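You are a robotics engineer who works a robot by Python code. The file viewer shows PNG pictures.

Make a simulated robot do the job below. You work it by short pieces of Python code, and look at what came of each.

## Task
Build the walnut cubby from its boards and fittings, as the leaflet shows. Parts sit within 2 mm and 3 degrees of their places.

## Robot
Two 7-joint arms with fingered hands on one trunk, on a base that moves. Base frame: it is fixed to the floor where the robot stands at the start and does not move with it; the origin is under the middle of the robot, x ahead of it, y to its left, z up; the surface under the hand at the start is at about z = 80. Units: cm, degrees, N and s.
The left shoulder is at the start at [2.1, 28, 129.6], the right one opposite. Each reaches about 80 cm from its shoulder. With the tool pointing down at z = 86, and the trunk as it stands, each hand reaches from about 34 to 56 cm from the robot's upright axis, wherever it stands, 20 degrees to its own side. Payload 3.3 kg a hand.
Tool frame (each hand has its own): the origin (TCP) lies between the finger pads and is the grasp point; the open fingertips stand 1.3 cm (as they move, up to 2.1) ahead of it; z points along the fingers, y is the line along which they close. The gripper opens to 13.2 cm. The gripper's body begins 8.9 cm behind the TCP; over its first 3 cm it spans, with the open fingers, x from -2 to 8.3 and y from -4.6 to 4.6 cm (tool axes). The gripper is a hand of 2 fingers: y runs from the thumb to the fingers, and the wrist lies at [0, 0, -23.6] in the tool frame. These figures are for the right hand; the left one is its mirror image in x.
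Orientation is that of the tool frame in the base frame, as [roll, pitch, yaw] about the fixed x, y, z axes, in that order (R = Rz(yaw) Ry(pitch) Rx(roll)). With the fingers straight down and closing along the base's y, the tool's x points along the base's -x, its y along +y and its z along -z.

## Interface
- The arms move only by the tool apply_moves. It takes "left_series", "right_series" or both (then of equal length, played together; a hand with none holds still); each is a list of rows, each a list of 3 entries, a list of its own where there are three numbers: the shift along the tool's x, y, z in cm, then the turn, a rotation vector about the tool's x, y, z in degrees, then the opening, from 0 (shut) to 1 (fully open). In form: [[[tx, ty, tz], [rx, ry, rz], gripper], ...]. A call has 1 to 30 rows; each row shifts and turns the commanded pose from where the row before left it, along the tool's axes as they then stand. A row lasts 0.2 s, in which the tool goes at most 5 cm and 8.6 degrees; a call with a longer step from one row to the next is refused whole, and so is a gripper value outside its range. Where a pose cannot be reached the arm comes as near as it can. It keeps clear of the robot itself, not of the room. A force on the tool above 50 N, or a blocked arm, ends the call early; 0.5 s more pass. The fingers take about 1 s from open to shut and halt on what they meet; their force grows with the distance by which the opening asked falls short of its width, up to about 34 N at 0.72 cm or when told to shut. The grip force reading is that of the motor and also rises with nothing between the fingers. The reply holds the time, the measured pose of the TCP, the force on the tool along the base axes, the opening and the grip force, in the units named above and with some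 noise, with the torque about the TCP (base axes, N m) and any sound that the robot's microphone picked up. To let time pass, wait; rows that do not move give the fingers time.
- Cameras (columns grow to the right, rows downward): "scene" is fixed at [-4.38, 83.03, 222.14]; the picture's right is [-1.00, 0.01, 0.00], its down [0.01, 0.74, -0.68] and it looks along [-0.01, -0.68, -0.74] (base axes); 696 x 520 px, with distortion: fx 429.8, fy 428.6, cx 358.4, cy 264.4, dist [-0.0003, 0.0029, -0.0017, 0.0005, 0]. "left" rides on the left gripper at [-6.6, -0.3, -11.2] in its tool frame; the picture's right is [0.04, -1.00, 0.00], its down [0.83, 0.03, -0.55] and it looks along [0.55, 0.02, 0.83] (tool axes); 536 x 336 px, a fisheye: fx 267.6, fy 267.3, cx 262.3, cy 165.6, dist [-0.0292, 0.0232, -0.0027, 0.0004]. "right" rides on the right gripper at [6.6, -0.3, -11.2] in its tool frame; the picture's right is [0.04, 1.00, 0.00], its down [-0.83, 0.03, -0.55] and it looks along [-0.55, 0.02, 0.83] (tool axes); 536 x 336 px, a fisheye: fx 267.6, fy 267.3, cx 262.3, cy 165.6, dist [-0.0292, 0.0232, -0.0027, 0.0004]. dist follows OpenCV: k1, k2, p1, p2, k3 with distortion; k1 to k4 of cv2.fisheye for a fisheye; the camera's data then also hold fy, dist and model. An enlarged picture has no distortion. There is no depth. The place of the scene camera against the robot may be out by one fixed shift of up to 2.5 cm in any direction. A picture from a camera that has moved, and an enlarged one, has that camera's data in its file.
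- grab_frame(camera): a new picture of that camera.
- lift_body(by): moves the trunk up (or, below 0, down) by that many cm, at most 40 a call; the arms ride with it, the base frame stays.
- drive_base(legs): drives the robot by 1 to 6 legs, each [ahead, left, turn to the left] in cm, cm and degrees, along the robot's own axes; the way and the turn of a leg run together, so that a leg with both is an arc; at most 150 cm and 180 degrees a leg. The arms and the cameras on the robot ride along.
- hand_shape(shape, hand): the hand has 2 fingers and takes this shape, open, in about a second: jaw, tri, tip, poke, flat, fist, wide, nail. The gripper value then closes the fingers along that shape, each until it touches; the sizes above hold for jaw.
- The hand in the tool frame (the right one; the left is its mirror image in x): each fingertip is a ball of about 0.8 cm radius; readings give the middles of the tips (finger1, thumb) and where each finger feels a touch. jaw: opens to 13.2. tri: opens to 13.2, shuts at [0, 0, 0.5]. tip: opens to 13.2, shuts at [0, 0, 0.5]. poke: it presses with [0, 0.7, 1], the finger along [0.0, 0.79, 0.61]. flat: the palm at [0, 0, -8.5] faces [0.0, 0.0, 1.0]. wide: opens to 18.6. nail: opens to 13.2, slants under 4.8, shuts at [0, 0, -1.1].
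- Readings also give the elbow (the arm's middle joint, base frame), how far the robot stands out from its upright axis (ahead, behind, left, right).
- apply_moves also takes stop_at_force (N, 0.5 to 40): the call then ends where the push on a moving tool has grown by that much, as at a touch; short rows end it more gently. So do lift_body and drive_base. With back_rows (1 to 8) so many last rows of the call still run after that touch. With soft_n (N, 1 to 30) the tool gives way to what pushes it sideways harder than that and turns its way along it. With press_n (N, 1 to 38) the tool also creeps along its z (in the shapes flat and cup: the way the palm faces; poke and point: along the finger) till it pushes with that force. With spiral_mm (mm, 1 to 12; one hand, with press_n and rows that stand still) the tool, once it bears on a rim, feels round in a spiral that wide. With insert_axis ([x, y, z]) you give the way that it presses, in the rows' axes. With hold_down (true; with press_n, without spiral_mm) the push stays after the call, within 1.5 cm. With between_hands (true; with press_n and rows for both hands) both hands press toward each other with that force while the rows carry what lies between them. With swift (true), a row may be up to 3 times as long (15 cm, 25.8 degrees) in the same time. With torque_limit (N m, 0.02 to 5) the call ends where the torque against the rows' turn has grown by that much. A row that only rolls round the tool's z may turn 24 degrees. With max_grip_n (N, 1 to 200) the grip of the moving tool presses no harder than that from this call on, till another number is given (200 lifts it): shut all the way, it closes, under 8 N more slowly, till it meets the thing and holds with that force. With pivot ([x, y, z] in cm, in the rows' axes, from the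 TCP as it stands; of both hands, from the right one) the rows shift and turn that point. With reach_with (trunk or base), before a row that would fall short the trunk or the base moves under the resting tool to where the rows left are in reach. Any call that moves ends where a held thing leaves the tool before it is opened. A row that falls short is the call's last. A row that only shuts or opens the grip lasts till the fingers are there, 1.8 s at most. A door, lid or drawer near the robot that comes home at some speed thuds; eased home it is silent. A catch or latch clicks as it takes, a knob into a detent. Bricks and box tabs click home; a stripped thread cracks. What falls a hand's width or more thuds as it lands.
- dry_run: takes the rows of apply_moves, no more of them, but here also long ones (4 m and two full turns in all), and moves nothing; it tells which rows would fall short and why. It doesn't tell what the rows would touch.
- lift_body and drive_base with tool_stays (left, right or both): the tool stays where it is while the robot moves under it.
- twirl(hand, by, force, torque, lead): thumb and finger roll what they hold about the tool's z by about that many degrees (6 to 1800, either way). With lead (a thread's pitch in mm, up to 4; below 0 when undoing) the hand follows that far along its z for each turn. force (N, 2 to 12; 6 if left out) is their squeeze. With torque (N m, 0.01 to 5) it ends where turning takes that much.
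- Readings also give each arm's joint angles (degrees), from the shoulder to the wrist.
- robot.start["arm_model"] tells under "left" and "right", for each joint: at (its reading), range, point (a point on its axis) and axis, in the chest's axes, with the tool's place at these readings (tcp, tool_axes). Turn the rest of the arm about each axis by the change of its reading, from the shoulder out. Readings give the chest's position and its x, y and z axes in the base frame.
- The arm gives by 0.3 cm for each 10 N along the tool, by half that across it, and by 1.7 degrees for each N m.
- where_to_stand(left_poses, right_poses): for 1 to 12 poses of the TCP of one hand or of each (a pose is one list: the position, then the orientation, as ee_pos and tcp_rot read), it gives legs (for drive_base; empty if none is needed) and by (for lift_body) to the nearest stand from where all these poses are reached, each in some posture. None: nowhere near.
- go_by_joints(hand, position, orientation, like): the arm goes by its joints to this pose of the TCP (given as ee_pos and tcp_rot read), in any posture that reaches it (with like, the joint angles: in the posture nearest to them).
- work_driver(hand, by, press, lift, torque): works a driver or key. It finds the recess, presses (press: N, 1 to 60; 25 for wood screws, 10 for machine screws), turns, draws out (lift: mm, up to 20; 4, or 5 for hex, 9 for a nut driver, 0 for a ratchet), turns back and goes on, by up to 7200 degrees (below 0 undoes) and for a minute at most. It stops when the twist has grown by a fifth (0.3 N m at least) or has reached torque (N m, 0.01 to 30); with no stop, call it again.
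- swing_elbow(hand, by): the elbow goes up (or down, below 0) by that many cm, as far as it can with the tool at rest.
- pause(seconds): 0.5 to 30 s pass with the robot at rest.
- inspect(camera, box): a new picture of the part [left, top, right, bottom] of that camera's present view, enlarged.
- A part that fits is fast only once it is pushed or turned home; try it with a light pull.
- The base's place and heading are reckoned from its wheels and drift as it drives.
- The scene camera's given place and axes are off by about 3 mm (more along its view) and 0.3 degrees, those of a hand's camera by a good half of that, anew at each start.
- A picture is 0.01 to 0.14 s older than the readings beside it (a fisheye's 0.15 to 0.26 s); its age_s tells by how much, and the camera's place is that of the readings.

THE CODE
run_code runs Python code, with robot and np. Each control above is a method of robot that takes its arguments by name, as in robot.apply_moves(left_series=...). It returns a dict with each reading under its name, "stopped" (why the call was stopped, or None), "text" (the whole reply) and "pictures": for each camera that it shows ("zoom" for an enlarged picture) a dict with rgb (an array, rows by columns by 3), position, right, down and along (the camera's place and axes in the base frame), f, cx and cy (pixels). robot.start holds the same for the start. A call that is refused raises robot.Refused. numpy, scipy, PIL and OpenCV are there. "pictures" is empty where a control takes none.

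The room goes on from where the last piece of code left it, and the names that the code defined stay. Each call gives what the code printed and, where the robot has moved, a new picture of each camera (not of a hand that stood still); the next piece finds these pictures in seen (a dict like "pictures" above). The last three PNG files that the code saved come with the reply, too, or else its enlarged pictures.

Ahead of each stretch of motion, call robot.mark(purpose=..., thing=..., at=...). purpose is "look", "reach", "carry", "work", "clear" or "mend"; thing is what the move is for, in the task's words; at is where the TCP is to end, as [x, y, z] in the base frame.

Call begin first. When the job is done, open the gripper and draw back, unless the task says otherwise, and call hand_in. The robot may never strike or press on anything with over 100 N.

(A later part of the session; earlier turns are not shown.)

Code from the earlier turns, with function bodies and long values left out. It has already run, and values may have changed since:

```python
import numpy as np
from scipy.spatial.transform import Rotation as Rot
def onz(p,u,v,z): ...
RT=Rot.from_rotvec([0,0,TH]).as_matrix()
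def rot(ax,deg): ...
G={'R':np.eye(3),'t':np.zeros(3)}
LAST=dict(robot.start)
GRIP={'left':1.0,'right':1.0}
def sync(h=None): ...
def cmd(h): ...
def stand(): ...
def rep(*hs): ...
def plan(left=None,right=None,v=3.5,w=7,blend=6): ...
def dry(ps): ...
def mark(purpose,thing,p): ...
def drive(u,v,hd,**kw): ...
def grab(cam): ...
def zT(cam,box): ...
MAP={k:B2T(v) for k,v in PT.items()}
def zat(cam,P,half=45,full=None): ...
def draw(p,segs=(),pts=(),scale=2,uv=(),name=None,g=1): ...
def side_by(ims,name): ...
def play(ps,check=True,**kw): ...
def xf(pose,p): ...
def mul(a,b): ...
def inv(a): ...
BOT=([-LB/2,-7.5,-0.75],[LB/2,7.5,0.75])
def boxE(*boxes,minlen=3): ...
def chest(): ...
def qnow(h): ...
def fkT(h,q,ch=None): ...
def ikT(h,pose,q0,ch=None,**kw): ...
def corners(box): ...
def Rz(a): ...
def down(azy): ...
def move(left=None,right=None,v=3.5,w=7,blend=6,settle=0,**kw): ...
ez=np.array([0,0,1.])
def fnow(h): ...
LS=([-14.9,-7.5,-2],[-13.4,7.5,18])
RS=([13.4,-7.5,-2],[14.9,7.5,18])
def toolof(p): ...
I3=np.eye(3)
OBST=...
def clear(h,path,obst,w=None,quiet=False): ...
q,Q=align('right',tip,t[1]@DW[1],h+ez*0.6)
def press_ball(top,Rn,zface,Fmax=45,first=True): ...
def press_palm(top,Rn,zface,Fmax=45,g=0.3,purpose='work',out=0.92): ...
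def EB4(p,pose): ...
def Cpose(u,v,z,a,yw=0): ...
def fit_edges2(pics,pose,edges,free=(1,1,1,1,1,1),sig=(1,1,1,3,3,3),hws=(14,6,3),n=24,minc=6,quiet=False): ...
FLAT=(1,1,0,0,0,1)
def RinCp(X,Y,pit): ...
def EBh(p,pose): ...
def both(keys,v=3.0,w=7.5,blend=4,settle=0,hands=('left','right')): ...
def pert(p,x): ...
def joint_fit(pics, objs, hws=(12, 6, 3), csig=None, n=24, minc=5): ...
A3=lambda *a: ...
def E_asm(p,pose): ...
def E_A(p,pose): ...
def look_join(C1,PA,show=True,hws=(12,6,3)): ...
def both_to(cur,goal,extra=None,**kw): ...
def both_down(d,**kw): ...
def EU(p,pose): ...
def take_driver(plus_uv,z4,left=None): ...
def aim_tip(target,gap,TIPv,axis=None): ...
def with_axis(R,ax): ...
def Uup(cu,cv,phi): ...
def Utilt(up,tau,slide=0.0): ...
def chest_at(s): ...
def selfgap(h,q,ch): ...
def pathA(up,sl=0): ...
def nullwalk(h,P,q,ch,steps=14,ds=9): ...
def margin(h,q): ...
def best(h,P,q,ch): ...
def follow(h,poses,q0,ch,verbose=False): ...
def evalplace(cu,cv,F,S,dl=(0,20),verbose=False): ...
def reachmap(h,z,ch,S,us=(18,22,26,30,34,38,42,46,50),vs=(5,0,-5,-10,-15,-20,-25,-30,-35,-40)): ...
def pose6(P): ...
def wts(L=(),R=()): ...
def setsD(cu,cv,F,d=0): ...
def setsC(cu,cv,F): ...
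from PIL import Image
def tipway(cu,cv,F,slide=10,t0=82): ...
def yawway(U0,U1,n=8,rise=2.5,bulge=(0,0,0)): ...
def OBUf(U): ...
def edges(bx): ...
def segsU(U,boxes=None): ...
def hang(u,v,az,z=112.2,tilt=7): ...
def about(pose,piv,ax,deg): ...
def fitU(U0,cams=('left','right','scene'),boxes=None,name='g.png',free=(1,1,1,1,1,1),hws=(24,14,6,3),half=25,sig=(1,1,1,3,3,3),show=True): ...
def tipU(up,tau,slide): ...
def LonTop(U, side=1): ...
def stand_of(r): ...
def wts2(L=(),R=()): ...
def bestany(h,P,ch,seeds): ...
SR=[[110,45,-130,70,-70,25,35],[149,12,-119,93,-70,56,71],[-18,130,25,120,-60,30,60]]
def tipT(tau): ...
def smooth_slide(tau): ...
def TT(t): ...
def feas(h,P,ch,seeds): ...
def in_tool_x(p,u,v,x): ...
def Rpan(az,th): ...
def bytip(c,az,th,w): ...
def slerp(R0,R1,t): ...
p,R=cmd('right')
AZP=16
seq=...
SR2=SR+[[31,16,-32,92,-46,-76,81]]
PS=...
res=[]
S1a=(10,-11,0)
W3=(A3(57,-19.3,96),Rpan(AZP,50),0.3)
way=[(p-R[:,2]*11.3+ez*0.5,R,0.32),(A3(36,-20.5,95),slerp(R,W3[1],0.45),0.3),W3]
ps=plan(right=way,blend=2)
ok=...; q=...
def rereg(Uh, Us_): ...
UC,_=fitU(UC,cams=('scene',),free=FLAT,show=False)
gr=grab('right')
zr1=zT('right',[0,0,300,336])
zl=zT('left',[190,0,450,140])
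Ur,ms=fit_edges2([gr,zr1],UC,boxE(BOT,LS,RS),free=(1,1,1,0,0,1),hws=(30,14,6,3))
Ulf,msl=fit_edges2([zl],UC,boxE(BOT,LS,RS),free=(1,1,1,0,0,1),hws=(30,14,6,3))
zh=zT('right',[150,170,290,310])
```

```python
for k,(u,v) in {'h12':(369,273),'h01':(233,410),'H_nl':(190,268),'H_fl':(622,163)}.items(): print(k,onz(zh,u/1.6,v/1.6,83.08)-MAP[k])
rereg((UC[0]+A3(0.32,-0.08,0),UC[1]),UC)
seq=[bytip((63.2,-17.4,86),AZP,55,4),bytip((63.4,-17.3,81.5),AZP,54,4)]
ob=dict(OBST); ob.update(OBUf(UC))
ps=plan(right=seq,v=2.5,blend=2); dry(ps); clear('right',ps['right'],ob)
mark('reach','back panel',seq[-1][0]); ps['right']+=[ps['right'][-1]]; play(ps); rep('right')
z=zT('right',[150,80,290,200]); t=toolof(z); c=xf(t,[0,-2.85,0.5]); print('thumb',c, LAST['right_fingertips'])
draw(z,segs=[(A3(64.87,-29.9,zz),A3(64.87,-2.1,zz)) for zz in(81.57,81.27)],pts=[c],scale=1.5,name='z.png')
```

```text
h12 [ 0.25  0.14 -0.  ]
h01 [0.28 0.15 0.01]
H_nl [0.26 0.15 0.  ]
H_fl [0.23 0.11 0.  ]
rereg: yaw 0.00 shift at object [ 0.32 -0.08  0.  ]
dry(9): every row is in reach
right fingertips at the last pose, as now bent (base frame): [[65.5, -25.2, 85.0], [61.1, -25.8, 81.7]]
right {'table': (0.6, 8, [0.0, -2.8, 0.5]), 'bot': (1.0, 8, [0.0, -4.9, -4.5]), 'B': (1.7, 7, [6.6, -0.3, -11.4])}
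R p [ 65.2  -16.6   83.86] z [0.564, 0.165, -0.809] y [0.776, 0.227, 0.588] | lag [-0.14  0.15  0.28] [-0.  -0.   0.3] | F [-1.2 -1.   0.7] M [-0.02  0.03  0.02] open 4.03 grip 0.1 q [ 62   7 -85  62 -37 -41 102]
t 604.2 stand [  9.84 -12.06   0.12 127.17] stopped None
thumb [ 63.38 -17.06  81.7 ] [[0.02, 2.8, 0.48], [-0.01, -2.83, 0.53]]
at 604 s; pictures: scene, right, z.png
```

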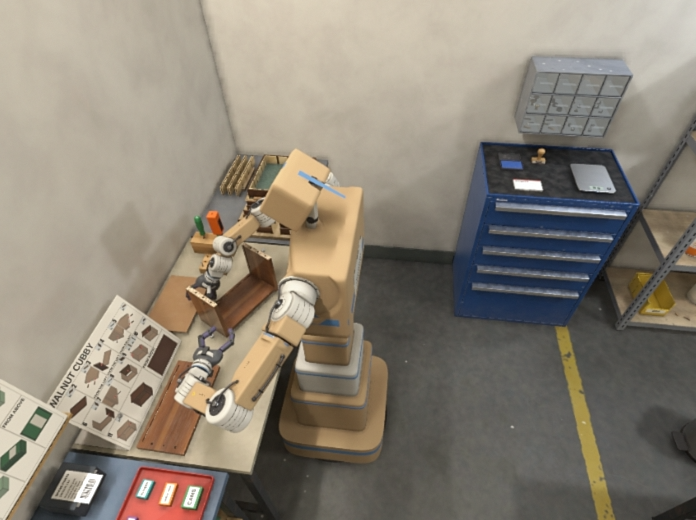

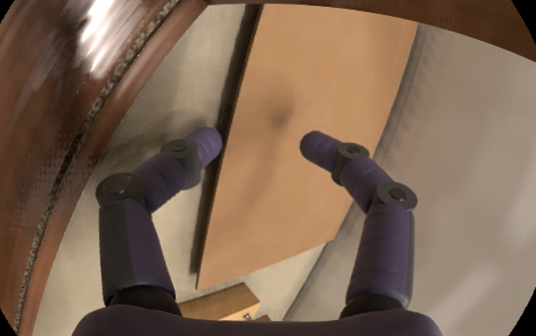

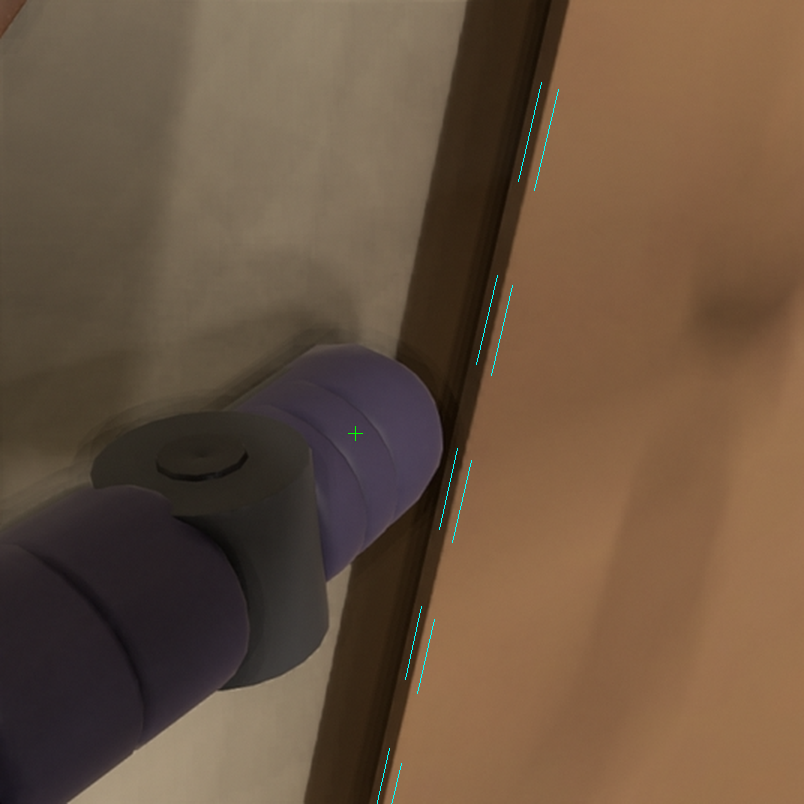

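```python
mark('reach','back panel',bytip((66.5,-17.2,80.9),AZP,42,4)[0])
r=move(right=[bytip((63.55,-17.3,80.35),AZP,53,4)],v=0.25,stop_at_force=3); t=toolof(grab('right')); c=xf(t,[0,-2.85,0.5]); print(c,fnow('right'),LAST.get('right_touch'))
cc=xf(cmd('right'),[0,-2.85,0.5]); zc=cc[2]+0.06; print(cc)
r=move(right=[bytip((64.0,-17.3,zc),AZP,52,4),bytip((66.6,-17.3,zc),AZP,42,4)],v=0.4,blend=0.2,stop_at_force=6,settle=1); rep('right'); print(LAST.get('right_touch'))
z=zT('right',[150,80,290,200]); t=toolof(z); c=xf(t,[0,-2.85,0.5]); print('thumb',c)
zs=zat('scene',np.array([[64.7,-30,81.5],[83,-2,81.5],[83,-30,81.5],[64.7,-2,81.5]]),8)
PB=([-9.125,-13.9,-0.3],[9.125,13.9,0]); PP=(A3(73.97,-16.0,81.57),I3)
side_by([draw(z,pts=[c],scale=1.4),draw(zs,segs=segsU(PP,[PB]),scale=1.3)],'z.png')
```

```text
>> stopped in row 7 (right hand): the force on the tool changed by as much as was asked; the commanded pose now lies on the row's line, as far along as the tool got
[ 63.54 -17.21  80.88] [-0.49  0.64  3.  ] [None, [0.03, -3.05, 1.39]]
[ 63.34 -17.22  80.9 ]
R p [ 68.05 -16.82  83.3 ] z [0.714, 0.202, -0.67] y [0.646, 0.18, 0.742] | lag [-0.02  0.06 -0.11] [ 0.1  0.1 -0.3] | F [-2.2  0.9  1.4] M [-0.01  0.09 -0.02] open 4.06 grip 0.0 q [ 60   8 -96  61 -13 -39  96]
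t 608.6 stand [  9.84 -12.06   0.12 127.14] stopped None
[None, [-0.12, -2.92, 1.19]]
thumb [ 66.58 -17.29  81.01]
at 609 s; pictures: scene, right, z.png
```

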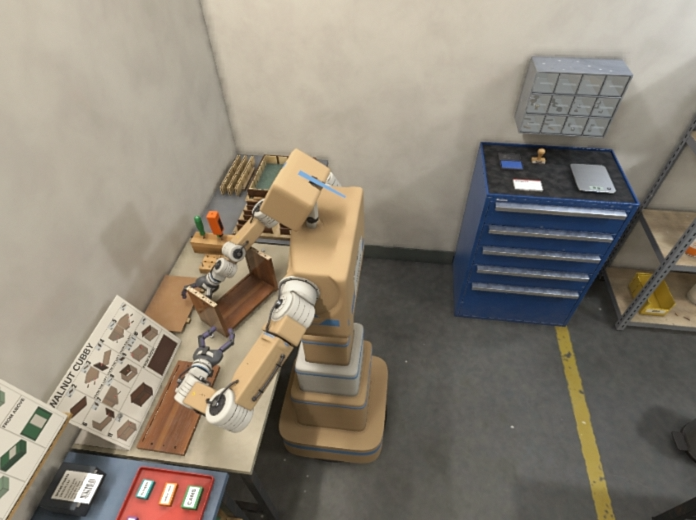

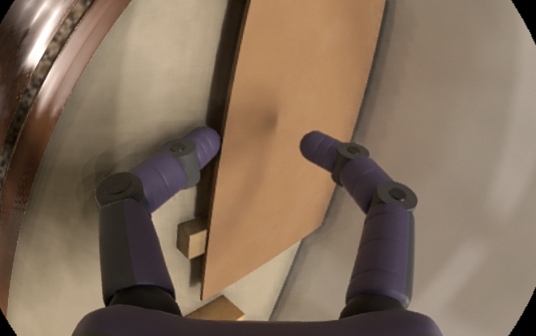

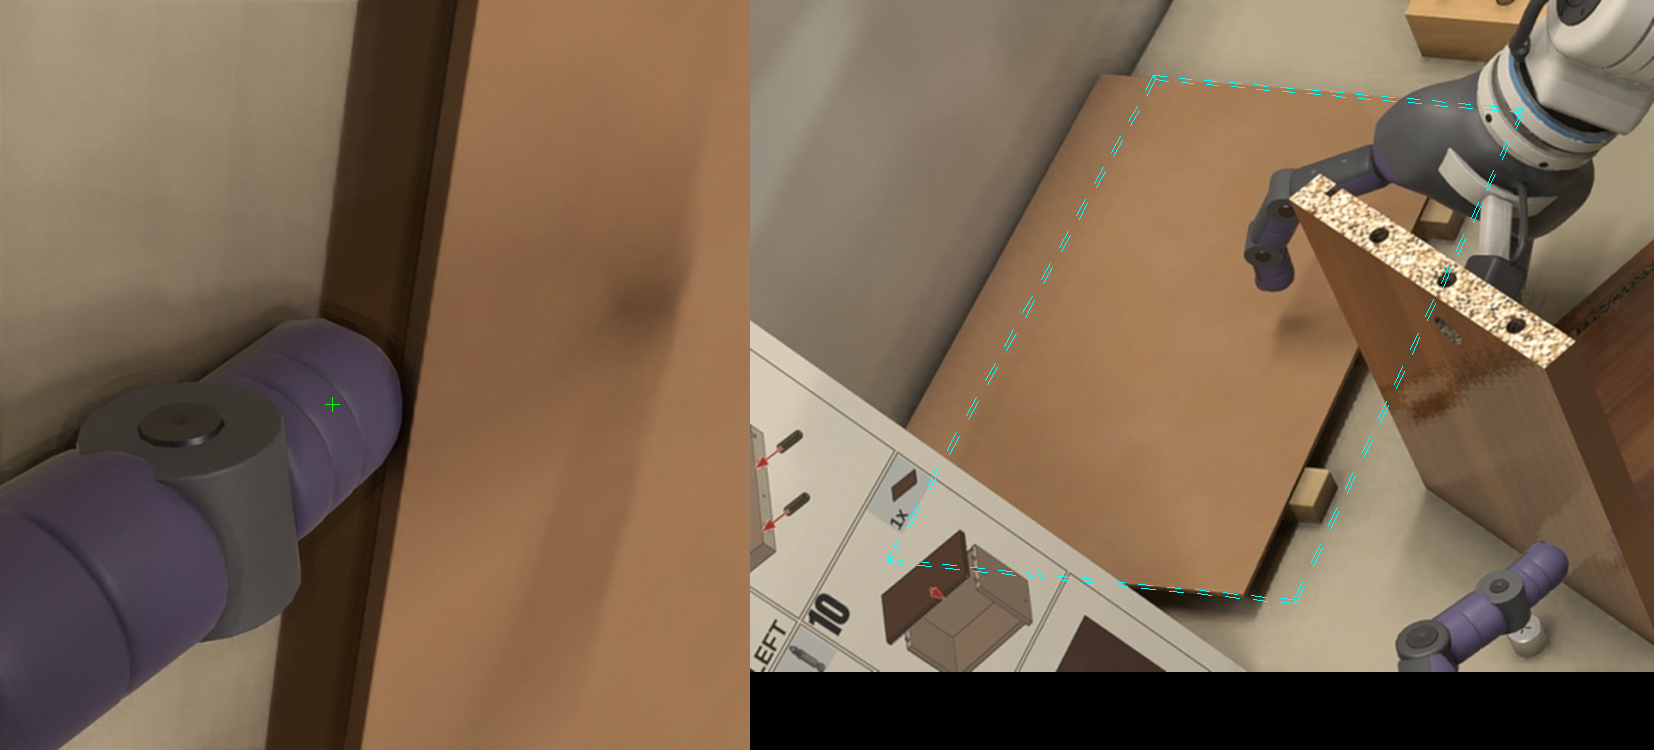

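```python
gr=grab('right'); za=zT('right',[250,190,380,320]); zb=zT('right',[330,0,430,100])
P1,ms=fit_edges2([zs,gr],(PP[0]+A3(2.6,0,0),I3),boxE(PB),free=FLAT,hws=(14,6,3)); print(P1[0],[xf(P1,c).round(2).tolist() for c in corners(PB) if c[2]==0])
zc_=zat('scene',np.array([[85,-30,81.5],[85,-40,80]]),14)
L=[(A3(u,-45,80.05),A3(u,-10,80.05)) for u in(85,86,87,88)]
side_by([draw(za,segs=L,scale=1.2),draw(zc_,segs=L,scale=1.2),draw(zb,scale=1.0)],'z.png')
```

```text
fit: d [-0.16  0.04  0.    0.    0.    0.85] inliers 93/99
[ 76.41 -15.96  81.57] [[67.49, -29.99, 81.57], [67.08, -2.19, 81.57], [85.74, -29.72, 81.57], [85.33, -1.93, 81.57]]
at 609 s; pictures: none, as the robot has not moved
```

View z.png

```text
The path z.png is not an absolute path, it should start with `/`. Maybe you meant /z.png?
```

```python
side_by([draw(za,segs=L,scale=1.2),draw(zc_,segs=L,scale=1.2),draw(zb,scale=1.0)],'w.png')
```

```text
at 609 s; pictures: none, as the robot has not moved
```

```python
import os
print(os.getcwd(),[(f,os.path.getsize(f)) for f in('w.png','z.png')],Image.open('w.png').size)
draw(za,segs=L,scale=1.2,name='a.png'); draw(zc_,segs=L,scale=1.2,name='b.png')
```

```text
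/workdir/runs/start0 [('w.png', 1069115), ('z.png', 1069115)] (2014, 643)
at 609 s; pictures: a.png, b.png
```

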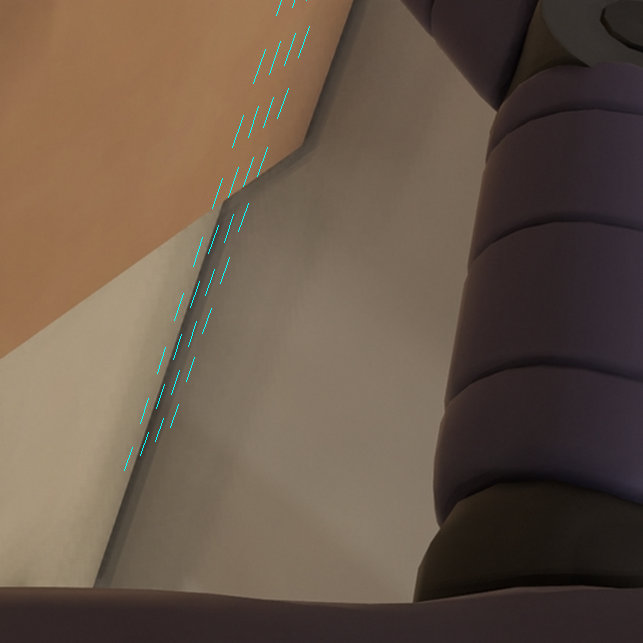

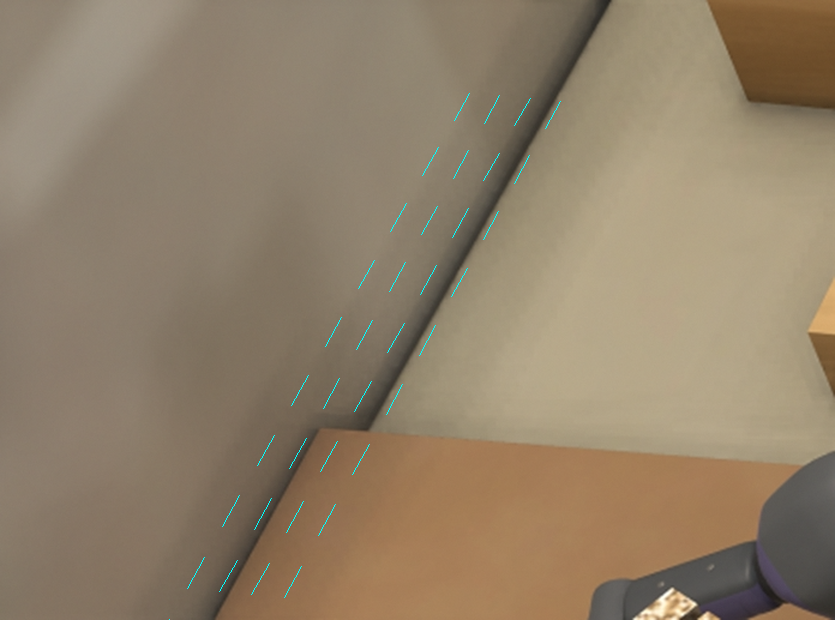

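```python
mark('reach','back panel',bytip((68.5,-17.2,81),AZP,40,4)[0])
r=move(right=[bytip((66.8,-17.3,zc+0.08),AZP,42,4),bytip((68.8,-17.3,zc+0.08),AZP,39,4)],v=0.3,blend=0.1,stop_at_force=3.5,settle=1); rep('right'); print(LAST.get('right_touch'))
z=zT('right',[150,80,290,200]); t=toolof(z); c=xf(t,[0,-2.85,0.5]); print('thumb',c)
zs=zat('scene',np.array([[64.7,-30,81.5],[86,-2,81.5],[86,-30,81.5],[64.7,-2,81.5]]),8)
side_by([draw(z,pts=[c],scale=1.4),draw(zs,segs=segsU(P1,[PB]),scale=1.3)],'z.png')
```

```text
R p [ 70.   -16.86  83.37] z [0.747, 0.209, -0.631] y [0.607, 0.17, 0.776] | lag [-0.15  0.05 -0.2 ] [-0.   0.1 -0.4] | F [-0.8  0.2  1. ] M [0.01 0.03 0.02] open 4.09 grip 0.0 q [ 59   6 -98  54  -8 -35  94]
t 610.9 stand [  9.84 -12.06   0.12 127.14] stopped None
[None, [0.0, -3.44, 1.18]]
thumb [ 68.83 -17.19  80.99]
at 611 s; pictures: scene, right, z.png
```

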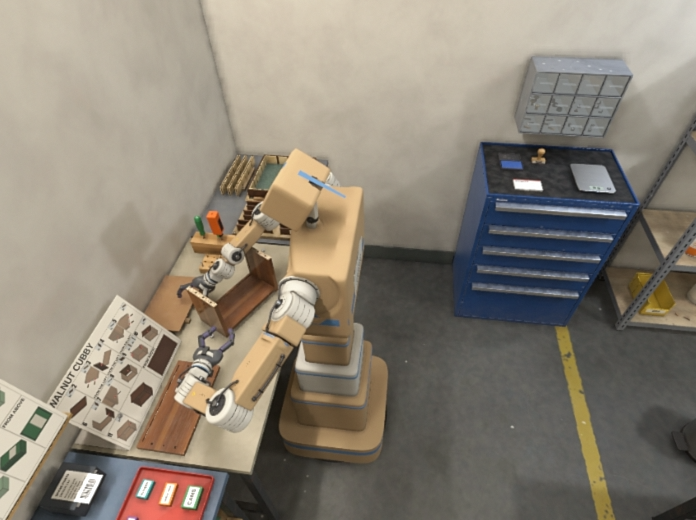

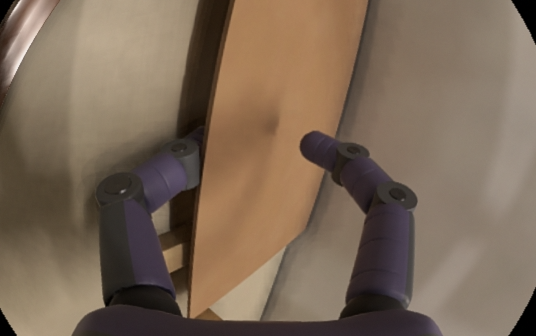

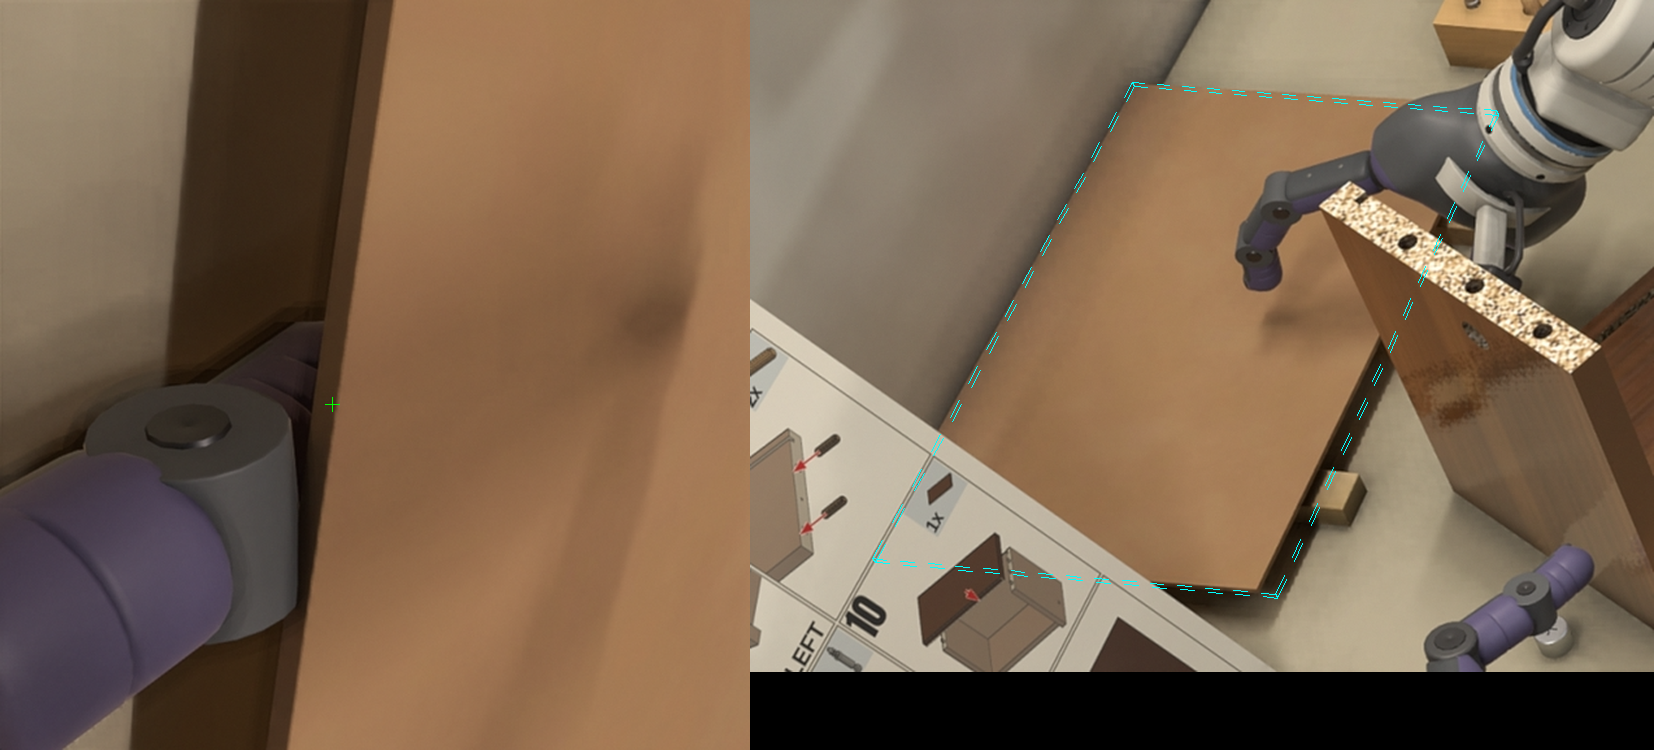

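```python
def bytipR(c,R,w,g=None): return (np.array(c,float)-R@A3(0,-(w/2+0.85),0.5),R,w/13.2 if g is None else g)
Rf=rot([0,1,0],16.5)@Rpan(AZP,0); Rm=slerp(cmd('right')[1],Rf,0.5)
cf=A3(71.4,-16.3,83.65)
way=[bytipR((69.8,-16.9,82.3),Rm,4),bytipR(cf,Rf,3.4)]
ps=plan(right=way,v=0.8,w=3.5,blend=1); dry(ps); clear('right',ps['right'],ob)
mark('reach','back panel',bytipR(cf,Rf,0.3)[0]); ps['right']+=[ps['right'][-1]]; play(ps); rep('right'); print(LAST.get('right_touch'))
gr=grab('right'); zs=zat('scene',np.array([[64.7,-30,85],[86,-2,81.5],[86,-30,81.5],[64.7,-2,85]]),8); t=toolof(gr)
Q=rot([0,1,0],16); P0=(A3(82.6,-15.85,81.27)+Q@A3(-6.2,0,0.3),Q)
P2,ms=fit_edges2([zs,gr],P0,boxE(PB),hws=(20,10,5,3)); print(P2); print('thumb in panel',xf(inv(P2),xf(t,[0,-2.55,0.5])),'y in panel',P2[1].T@t[1][:,1])
side_by([draw(gr,segs=segsU(P2,[PB]),scale=1.6),draw(zs,segs=segsU(P2,[PB]),scale=1.2)],'z.png')
```

```text
dry(9): every row is in reach
right fingertips at the last pose, as now bent (base frame): [[70.7, -26.3, 88.6], [69.2, -26.1, 83.2]]
right {'table': (0.3, 0, [0.0, -2.8, 0.5]), 'bot': (2.9, 8, [0.0, -2.4, -13.0]), 'B': (1.1, 0, [6.6, -0.3, -11.4]), 'A': (5.2, 8, [0.0, 0.0, -25.0])}
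>> the right forearm leant on something, up to 48 N
>> hardest press of base, trunk or arm so far: 42 N
>> stopped in row 5 (right hand): the arm was blocked (forearm on something outside); the commanded pose is now the measured one
Traceback (most recent call last):
  File "code202", line 6, in <module>
    mark('reach','back panel',bytipR(cf,Rf,0.3)[0]); ps['right']+=[ps['right'][-1]]; play(ps); rep('right'); print(LAST.get('right_touch'))
                                                                                     ~~~~^^^^
  File "code31", line 16, in play
    for h in ps: sync(h)
                 ~~~~^^^
  File "code21", line 14, in sync
    for k in([h] if h else['left','right']): CMD[k]=measB(k)
                                                    ~~~~~^^^
  File "code21", line 11, in measB
    def measB(h): return np.array(LAST[h+'_ee_pos'],float),Rm(LAST[h+'_tcp_rot'])
                                                           ~~^^^^^^^^^^^^^^^^^^^^
TypeError: 'numpy.ndarray' object is not callable
at 612 s; hardest press of base, trunk or arm so far: 42 N; pictures: scene, right
```

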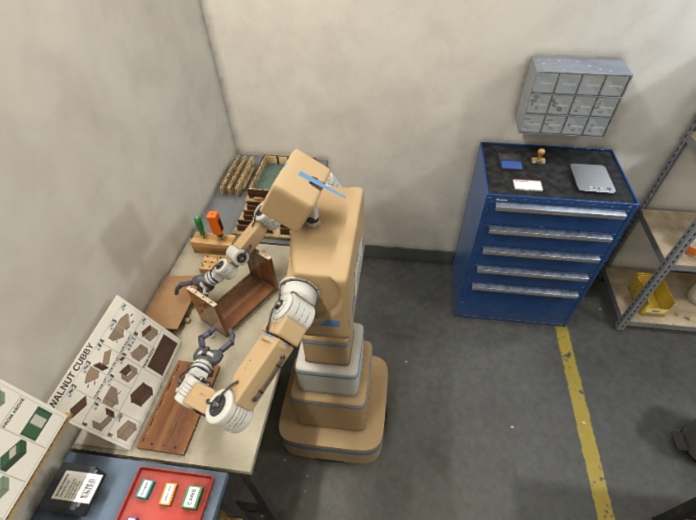

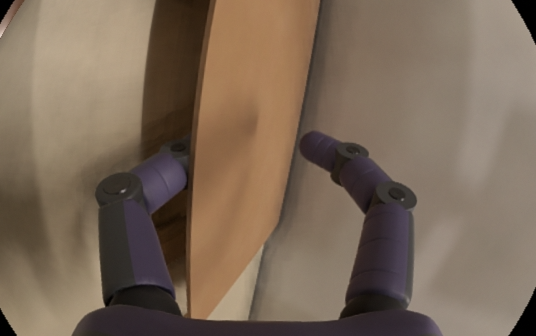

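```python
def Rm(rpy): return Rot.from_euler('xyz',rpy,degrees=True).as_matrix()
sync('right'); GRIP['right']=LAST['right_opening']/13.2; rep('right'); print(LAST['text']); 
U2,pics=fitU(UC,cams=('scene',),name='g.png'); print(U2[0]-UC[0])
(tp,tR_),pts=fkT('right',qnow('right')); print(pts.round(1)); print('in cubby',[xf(inv(UC),x).round(1).tolist() for x in pts[3:]])
zl=zT('left',[190,0,400,230]); draw(zl,segs=segsU(UC),scale=1.6,name='l.png',g=0.7)
```

```text
R p [ 70.96 -16.72  84.92] z [0.814, 0.241, -0.528] y [0.516, 0.119, 0.849] | lag [0. 0. 0.] [0. 0. 0.] | F [-0.1 -0.2  0. ] M [-0.03 -0.02  0.02] open 3.86 grip 0.0 q [  58    8 -101   56    4  -35   91]
t 612.1 stand [  9.83 -12.05   0.12 127.22] stopped stopped in row 5 (right hand): the arm was blocked (forearm on something outside); the commanded pose is now the measured one
clock: 612.1
left_ee_pos: [44.24, 0.17, 98.63]
left_tcp_rot: [-175.1, -80.4, -104.0]
left_wrist_force: [0.3, 0.3, -0.3]
left_ft_torque: [0.02, 0.01, -0.02]
left_opening: 4.25
left_grip_force: 0.1
left_shape: jaw
left_fingertips: [[0.04, 2.82, 0.51], [-0.04, -3.01, 0.39]]
left_joint angles: [48.9, 62.9, -79.2, 94.7, -23.2, 52.1, -52.5]
left_elbow: [29.9, 36.74, 117.21]
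right_ee_pos: [68.75, -26.39, 84.92]
right_tcp_rot: [121.9, -1.6, 97.9]
right_wrist_force: [-0.1, -0.2, 0.0]
right_ft_torque: [-0.03, -0.02, 0.02]
right_opening: 3.86
right_grip_force: 0.0
right_shape: tip
right_fingertips: [[-0.01, 2.85, 0.59], [0.0, -2.8, 0.41]]
right_touch: [-, [0.01, -2.76, -1.93]]
right_joint angles: [58.4, 7.5, -101.4, 56.3, 4.4, -35.1, 91.4]
right_elbow: [31.41, -45.85, 111.01]
right joints allow a turn about the tool's z of: [160.0, -310.0]
the right forearm leant on something, up to 48 N
trunk travel left (down, up): [-55.5, 20.6]
robot x, y, heading: [8.78, -13.65, -7.5]
stands out: [64.1, 29.9, 59.6, 35.9]
chest position: [9.44, -13.2, 127.22]
chest axes: [[0.9914, -0.13, -0.0125], [0.1299, 0.9915, -0.0029], [0.0127, 0.0012, 0.9999]]
hardest press of base, trunk or arm so far: 42 N
stops so far: 2, the hardest at 51 N
stopped in row 5 (right hand): the arm was blocked (forearm on something outside); the commanded pose is now the measured one
fit: d [-0.18  0.08  0.21 -0.01 -0.08 -0.35] inliers 261/264
[-0.18  0.08  0.21]
[[ 12.1 -32.7 127.4]
 [ 12.1 -39.3 127.4]
 [ 19.5 -40.4 122.8]
 [ 36.6 -40.3 111.4]
 [ 47.8 -27.6 100.8]
 [ 51.4 -22.3  97.8]
 [ 55.9 -21.   94.9]]
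in cubby [[24.5, -0.5, 29.4], [8.0, 3.4, 18.7], [1.6, 4.1, 15.7], [-1.7, 7.4, 12.8]]
at 612 s; hardest press of base, trunk or arm so far: 42 N; pictures: g.png, l.png
```

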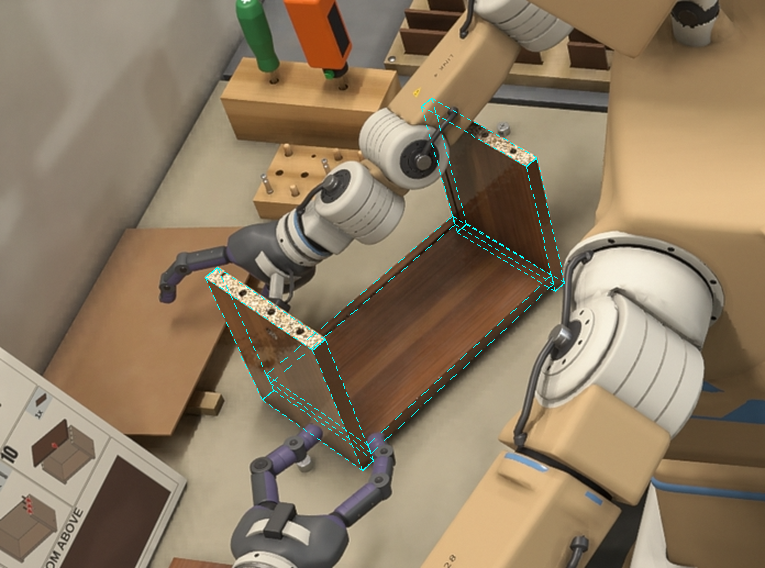

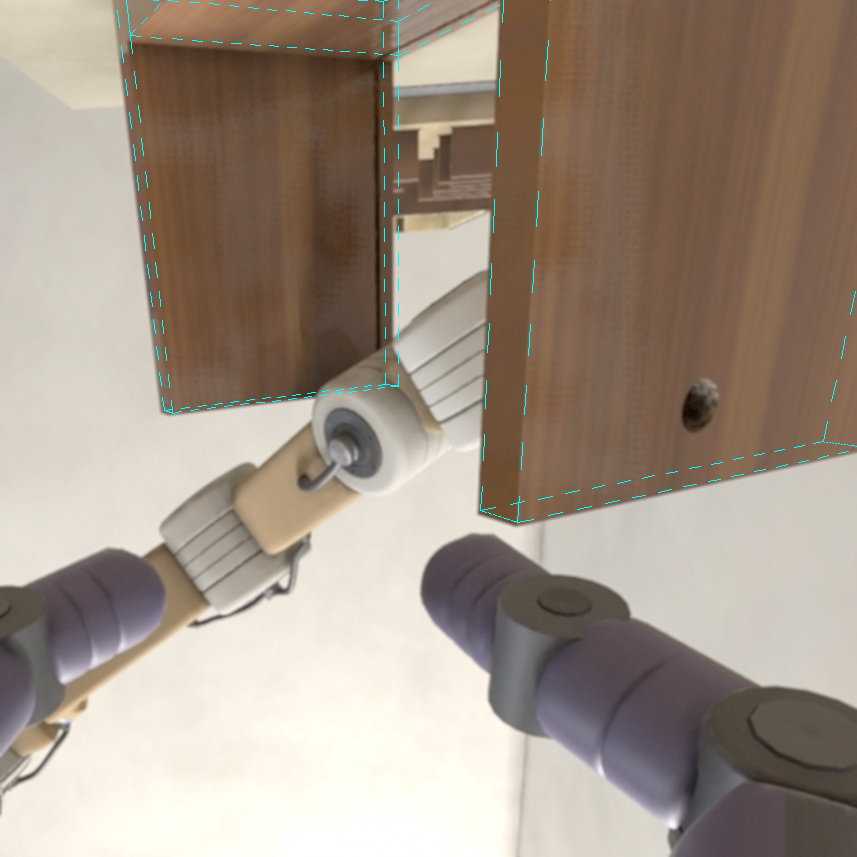

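```python
def armclear(h,path,obst,ch=None,q=None,quiet=False):
    q=qnow(h) if q is None else np.array(q,float); out={}
    for i,x in enumerate(path):
        q,e,m_=ikT(h,x[:2],q,ch,iters=20); (tp,tR),pts=fkT(h,q,ch)
        X=np.vstack([np.linspace(pts[3],pts[4],8),np.linspace(pts[4],pts[5],3),np.linspace(pts[5],pts[6],3)])
        for k,(pose,(lo,hi)) in obst.items():
            Y=(X-pose[0])@pose[1]; d=np.linalg.norm(np.maximum(np.maximum(np.array(lo)-Y,Y-np.array(hi)),0),axis=1)-4.0
            if k not in out or d.min()<out[k][0]: out[k]=(round(float(d.min()),1),i)
    if not quiet: print(h,'arm',{k:v for k,v in out.items() if v[0]<8})
    return out
UC,_=fitU(UC,cams=('scene',),free=FLAT,show=False); ob=dict(OBST); ob.update(OBUf(UC))
p,R=cmd('right'); armclear('right',[(p,R)],ob); print(xf((p,R),[0,-2.85,0.5]))
Rf=rot([0,1,0],29)@Rpan(AZP,0); cf=A3(72.3,-16.3,86.2)
way=[(p+A3(0.3,0.1,1.2),R,0.3),bytipR(cf,Rf,3.4)]
ps=plan(right=way,v=0.8,w=3,blend=0.6); dry(ps); clear('right',ps['right'],ob); print([armclear('right',[x],ob,quiet=True)['A'][0] for x in ps['right']])
```

```text
fit: d [-0.09 -0.07  0.    0.    0.   -0.37] inliers 258/260
right arm {'bot': (7.7, 0), 'B': (7.5, 0), 'A': (-0.9, 0)}
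[ 69.89 -16.94  82.24]
dry(8): every row is in reach
right fingertips at the last pose, as now bent (base frame): [[72.7, -26.6, 90.9], [70.0, -26.2, 86.0]]
right {'table': (1.7, 0, [0.0, -2.7, 0.5]), 'bot': (4.7, 0, [0.0, -4.0, -7.8]), 'B': (0.5, 5, [6.6, -0.3, -11.4])}
[-0.7, -0.4, 0.1, 0.2, 0.3, 0.4, 0.5, 0.5]
at 612 s; hardest press of base, trunk or arm so far: 42 N; pictures: scene, 1034_zoom.png
```

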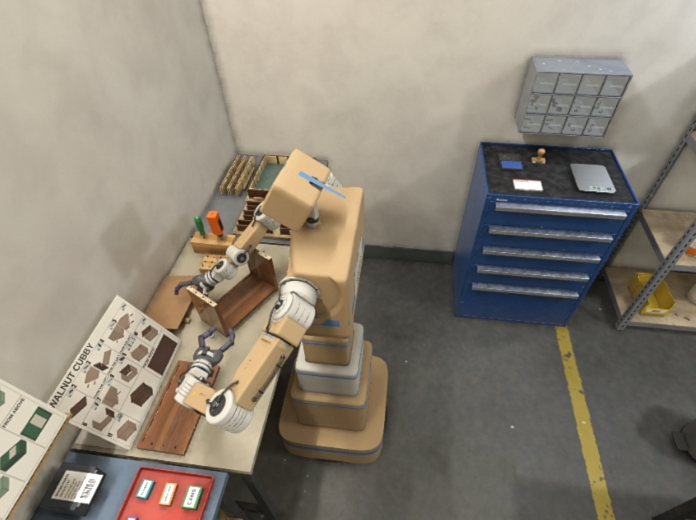

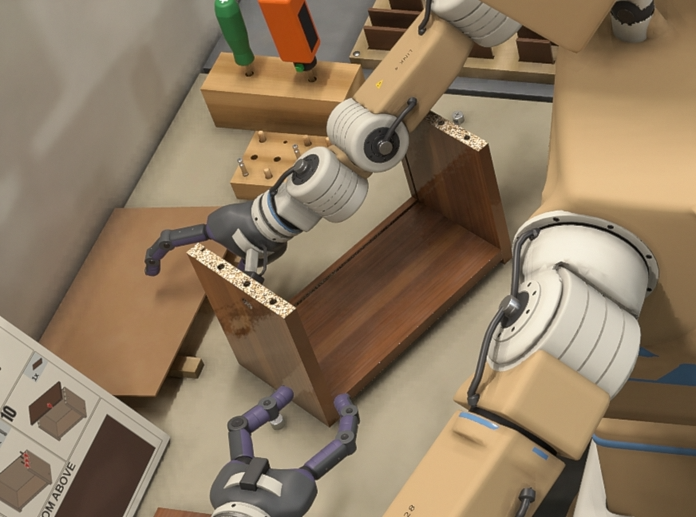

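```python
Rf=rot([0,1,0],35)@Rpan(AZP-2,0); cf=A3(71.9,-17.0,86.0)
way=[(p+A3(0.3,0.0,1.2),R,0.3),bytipR(cf,Rf,3.2)]
ps=plan(right=way,v=0.8,w=3,blend=0.6); cl=[bytipR(cf,Rf,w) for w in(2.2,1.2,0.5)]+[bytipR(cf,Rf,0.3,0.0)]*3
o1=clear('right',ps['right']+cl,ob); a1=[armclear('right',[x],ob,quiet=True)['A'][0] for x in ps['right']+cl]; print(a1)
if o1['B'][0]>0.7 and a1[-1]>0.3:
    mark('reach','back panel',cl[-1][0]); play(ps); rep('right'); print(LAST.get('right_touch'))
    gr=grab('right'); zs=zat('scene',np.array([[64.7,-30,85],[86,-2,81.5],[86,-30,81.5],[64.7,-2,85]]),8); t=toolof(gr)
    Q=rot([0,1,0],25); P0=(A3(82.6,-15.85,81.27)+Q@A3(-6.2,0,0.3),Q)
    P2,ms=fit_edges2([zs,gr],P0,boxE(PB),hws=(20,10,5,3)); print(P2); print('thumb in panel',xf(inv(P2),xf(t,[0,-2.45,0.5])),'y in panel',P2[1].T@t[1][:,1])
    side_by([draw(gr,segs=segsU(P2,[PB]),scale=1.6),draw(zs,segs=segsU(P2,[PB]),scale=1.2)],'z.png')
```

```text
right {'table': (1.7, 0, [0.0, -2.7, 0.5]), 'bot': (4.7, 0, [0.0, -4.0, -7.8]), 'B': (0.6, 3, [6.6, -0.3, -11.4])}
[-0.7, -0.3, 0.4, 1.1, 1.8, 2.3, 2.5, 2.1, 1.7, 1.4, 1.4, 1.4, 1.4]
at 612 s; hardest press of base, trunk or arm so far: 42 N; pictures: none, as the robot has not moved
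```

```python
Rf=rot([0,1,0],35)@Rpan(AZP-1,0); cf=A3(71.9,-17.3,86.0)
way=[(p+A3(0.3,-0.4,1.2),R,0.3),bytipR(cf,Rf,3.2)]
ps=plan(right=way,v=0.8,w=3,blend=0.6); cl=[bytipR(cf,Rf,w) for w in(2.2,1.2,0.5)]+[bytipR(cf,Rf,0.3,0.0)]*3
o1=clear('right',ps['right']+cl,ob); a1=[armclear('right',[x],ob,quiet=True)['A'][0] for x in ps['right']+cl]; print(a1)
if o1['B'][0]>0.7 and a1[-1]>0.3:
    mark('reach','back panel',cl[-1][0]); play(ps); rep('right'); print(LAST.get('right_touch'))
    gr=grab('right'); zs=zat('scene',np.array([[64.7,-30,85],[86,-2,81.5],[86,-30,81.5],[64.7,-2,85]]),8); t=toolof(gr)
    Q=rot([0,1,0],25); P0=(A3(82.6,-15.85,81.27)+Q@A3(-6.2,0,0.3),Q)
    P2,ms=fit_edges2([zs,gr],P0,boxE(PB),hws=(20,10,5,3)); print(P2); print('thumb in panel',xf(inv(P2),xf(t,[0,-2.45,0.5])),'y in panel',P2[1].T@t[1][:,1])
    side_by([draw(gr,segs=segsU(P2,[PB]),scale=1.6),draw(zs,segs=segsU(P2,[PB]),scale=1.2)],'z.png')
```

```text
right {'table': (1.6, 0, [0.0, -2.7, 0.5]), 'bot': (4.7, 0, [0.0, -4.0, -7.8]), 'B': (1.0, 0, [6.6, -0.3, -11.4])}
[-0.8, -0.5, -0.1, 0.4, 1.0, 1.6, 2.0, 2.2, 1.8, 1.4, 1.1, 1.0, 1.0, 1.0]
>> the right forearm leant on something, up to 19 N
>> hardest press of base, trunk or arm so far: 42 N
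R p [ 72.82 -17.73  88.47] z [0.79, 0.259, -0.556] y [0.575, 0.002, 0.818] | lag [-0.09 -0.3   0.19] [-0.1  0.1  0.1] | F [ 0.4 -0.6 -0.4] M [ 0.   -0.03 -0.02] open 3.31 grip 0.1 q [ 61  11 -92  60  -5 -34  96]
t 614.2 stand [  9.84 -12.06   0.12 127.1 ] stopped None
[None, [-0.04, -1.77, 0.32]]
fit: d [ 0.57 -0.06 -0.02  0.33  1.62 -0.29] inliers 123/123
(array([ 77.68, -15.91,  84.14]), array([[ 0.89,  0.01,  0.45],
       [-0.  ,  1.  , -0.01],
       [-0.45,  0.01,  0.89]]))
thumb in panel [-6.03 -1.57 -0.74] y in panel [0.15 0.01 0.99]
at 614 s; hardest press of base, trunk or arm so far: 42 N; pictures: scene, right, z.png
```

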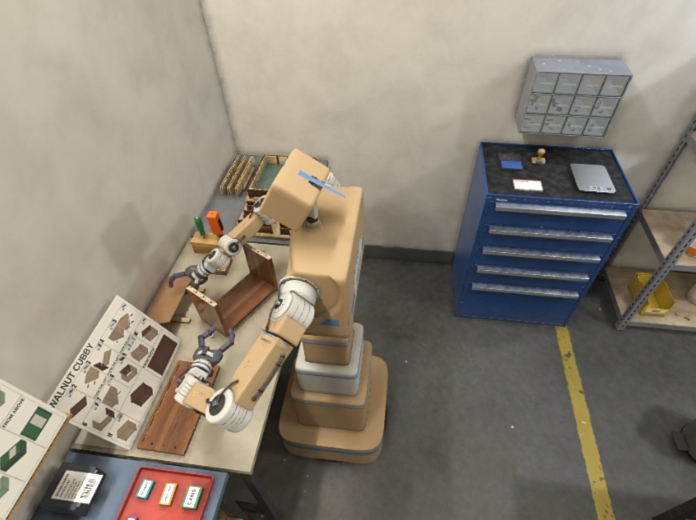

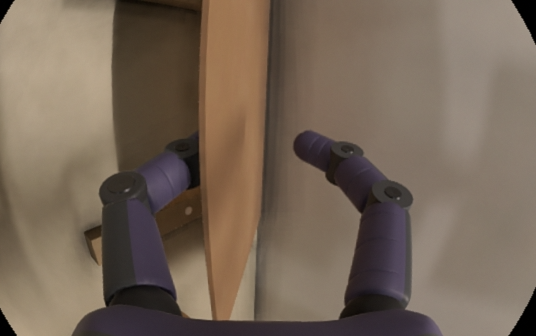

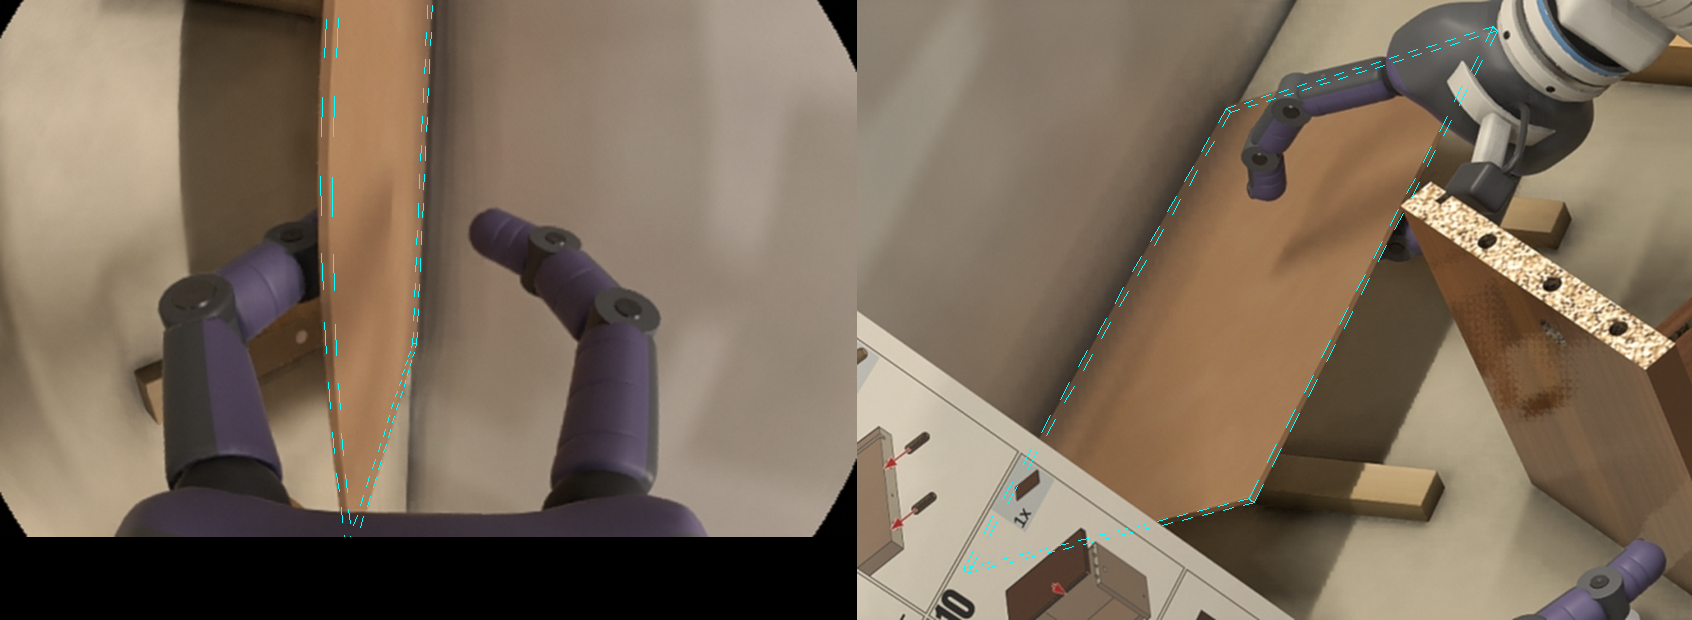

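```python
cf2=cf+A3(0.15,0.2,0.1)
cl=[bytipR(cf2,Rf,w) for w in(2.4,1.4,0.6)]+[bytipR(cf2,Rf,0.3,0.0)]*3
play({'right':cl},check=False,max_grip_n=200); rep('right'); print(LAST.get('right_touch'))
gr=grab('right'); zs=zat('scene',np.array([[64.7,-30,85],[86,-2,81.5],[86,-30,81.5],[64.7,-2,85]]),8); t=toolof(gr)
P3,ms=fit_edges2([zs,gr],P2,boxE(PB),hws=(14,8,4,3)); print(P3); HP=mul(inv(t),P3); print('tool in panel',inv(HP))
side_by([draw(gr,segs=segsU(P3,[PB]),scale=1.6),draw(zs,segs=segsU(P3,[PB]),scale=1.2)],'z.png')
```

```text
>> hardest press of base, trunk or arm so far: 42 N
R p [ 72.14 -17.48  87.24] z [0.79, 0.259, -0.556] y [0.575, 0.002, 0.818] | lag [-0.09 -0.25  0.04] [-0.1  0.1  0.1] | F [ 0.1  0.1 -0.5] M [-0.02  0.02  0.01] open 1.42 grip 33.8 q [ 59  10 -93  60  -3 -34  95]
t 615.8 stand [  9.84 -12.06   0.12 127.1 ] stopped None
[[-0.14, -0.1, 0.07], [0.07, -0.35, 0.08]]
fit: d [ 0.01 -0.27 -0.07 -0.17  0.3   0.81] inliers 109/109
(array([ 77.68, -16.18,  84.07]), array([[ 0.89, -0.01,  0.45],
       [ 0.01,  1.  ,  0.  ],
       [-0.45,  0.  ,  0.89]]))
tool in panel (array([-6.33, -1.12,  0.44]), array([[-0.25,  0.14,  0.96],
       [ 0.97,  0.  ,  0.25],
       [ 0.03,  0.99, -0.14]]))
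at 616 s; hardest press of base, trunk or arm so far: 42 N; pictures: scene, right, z.png
```

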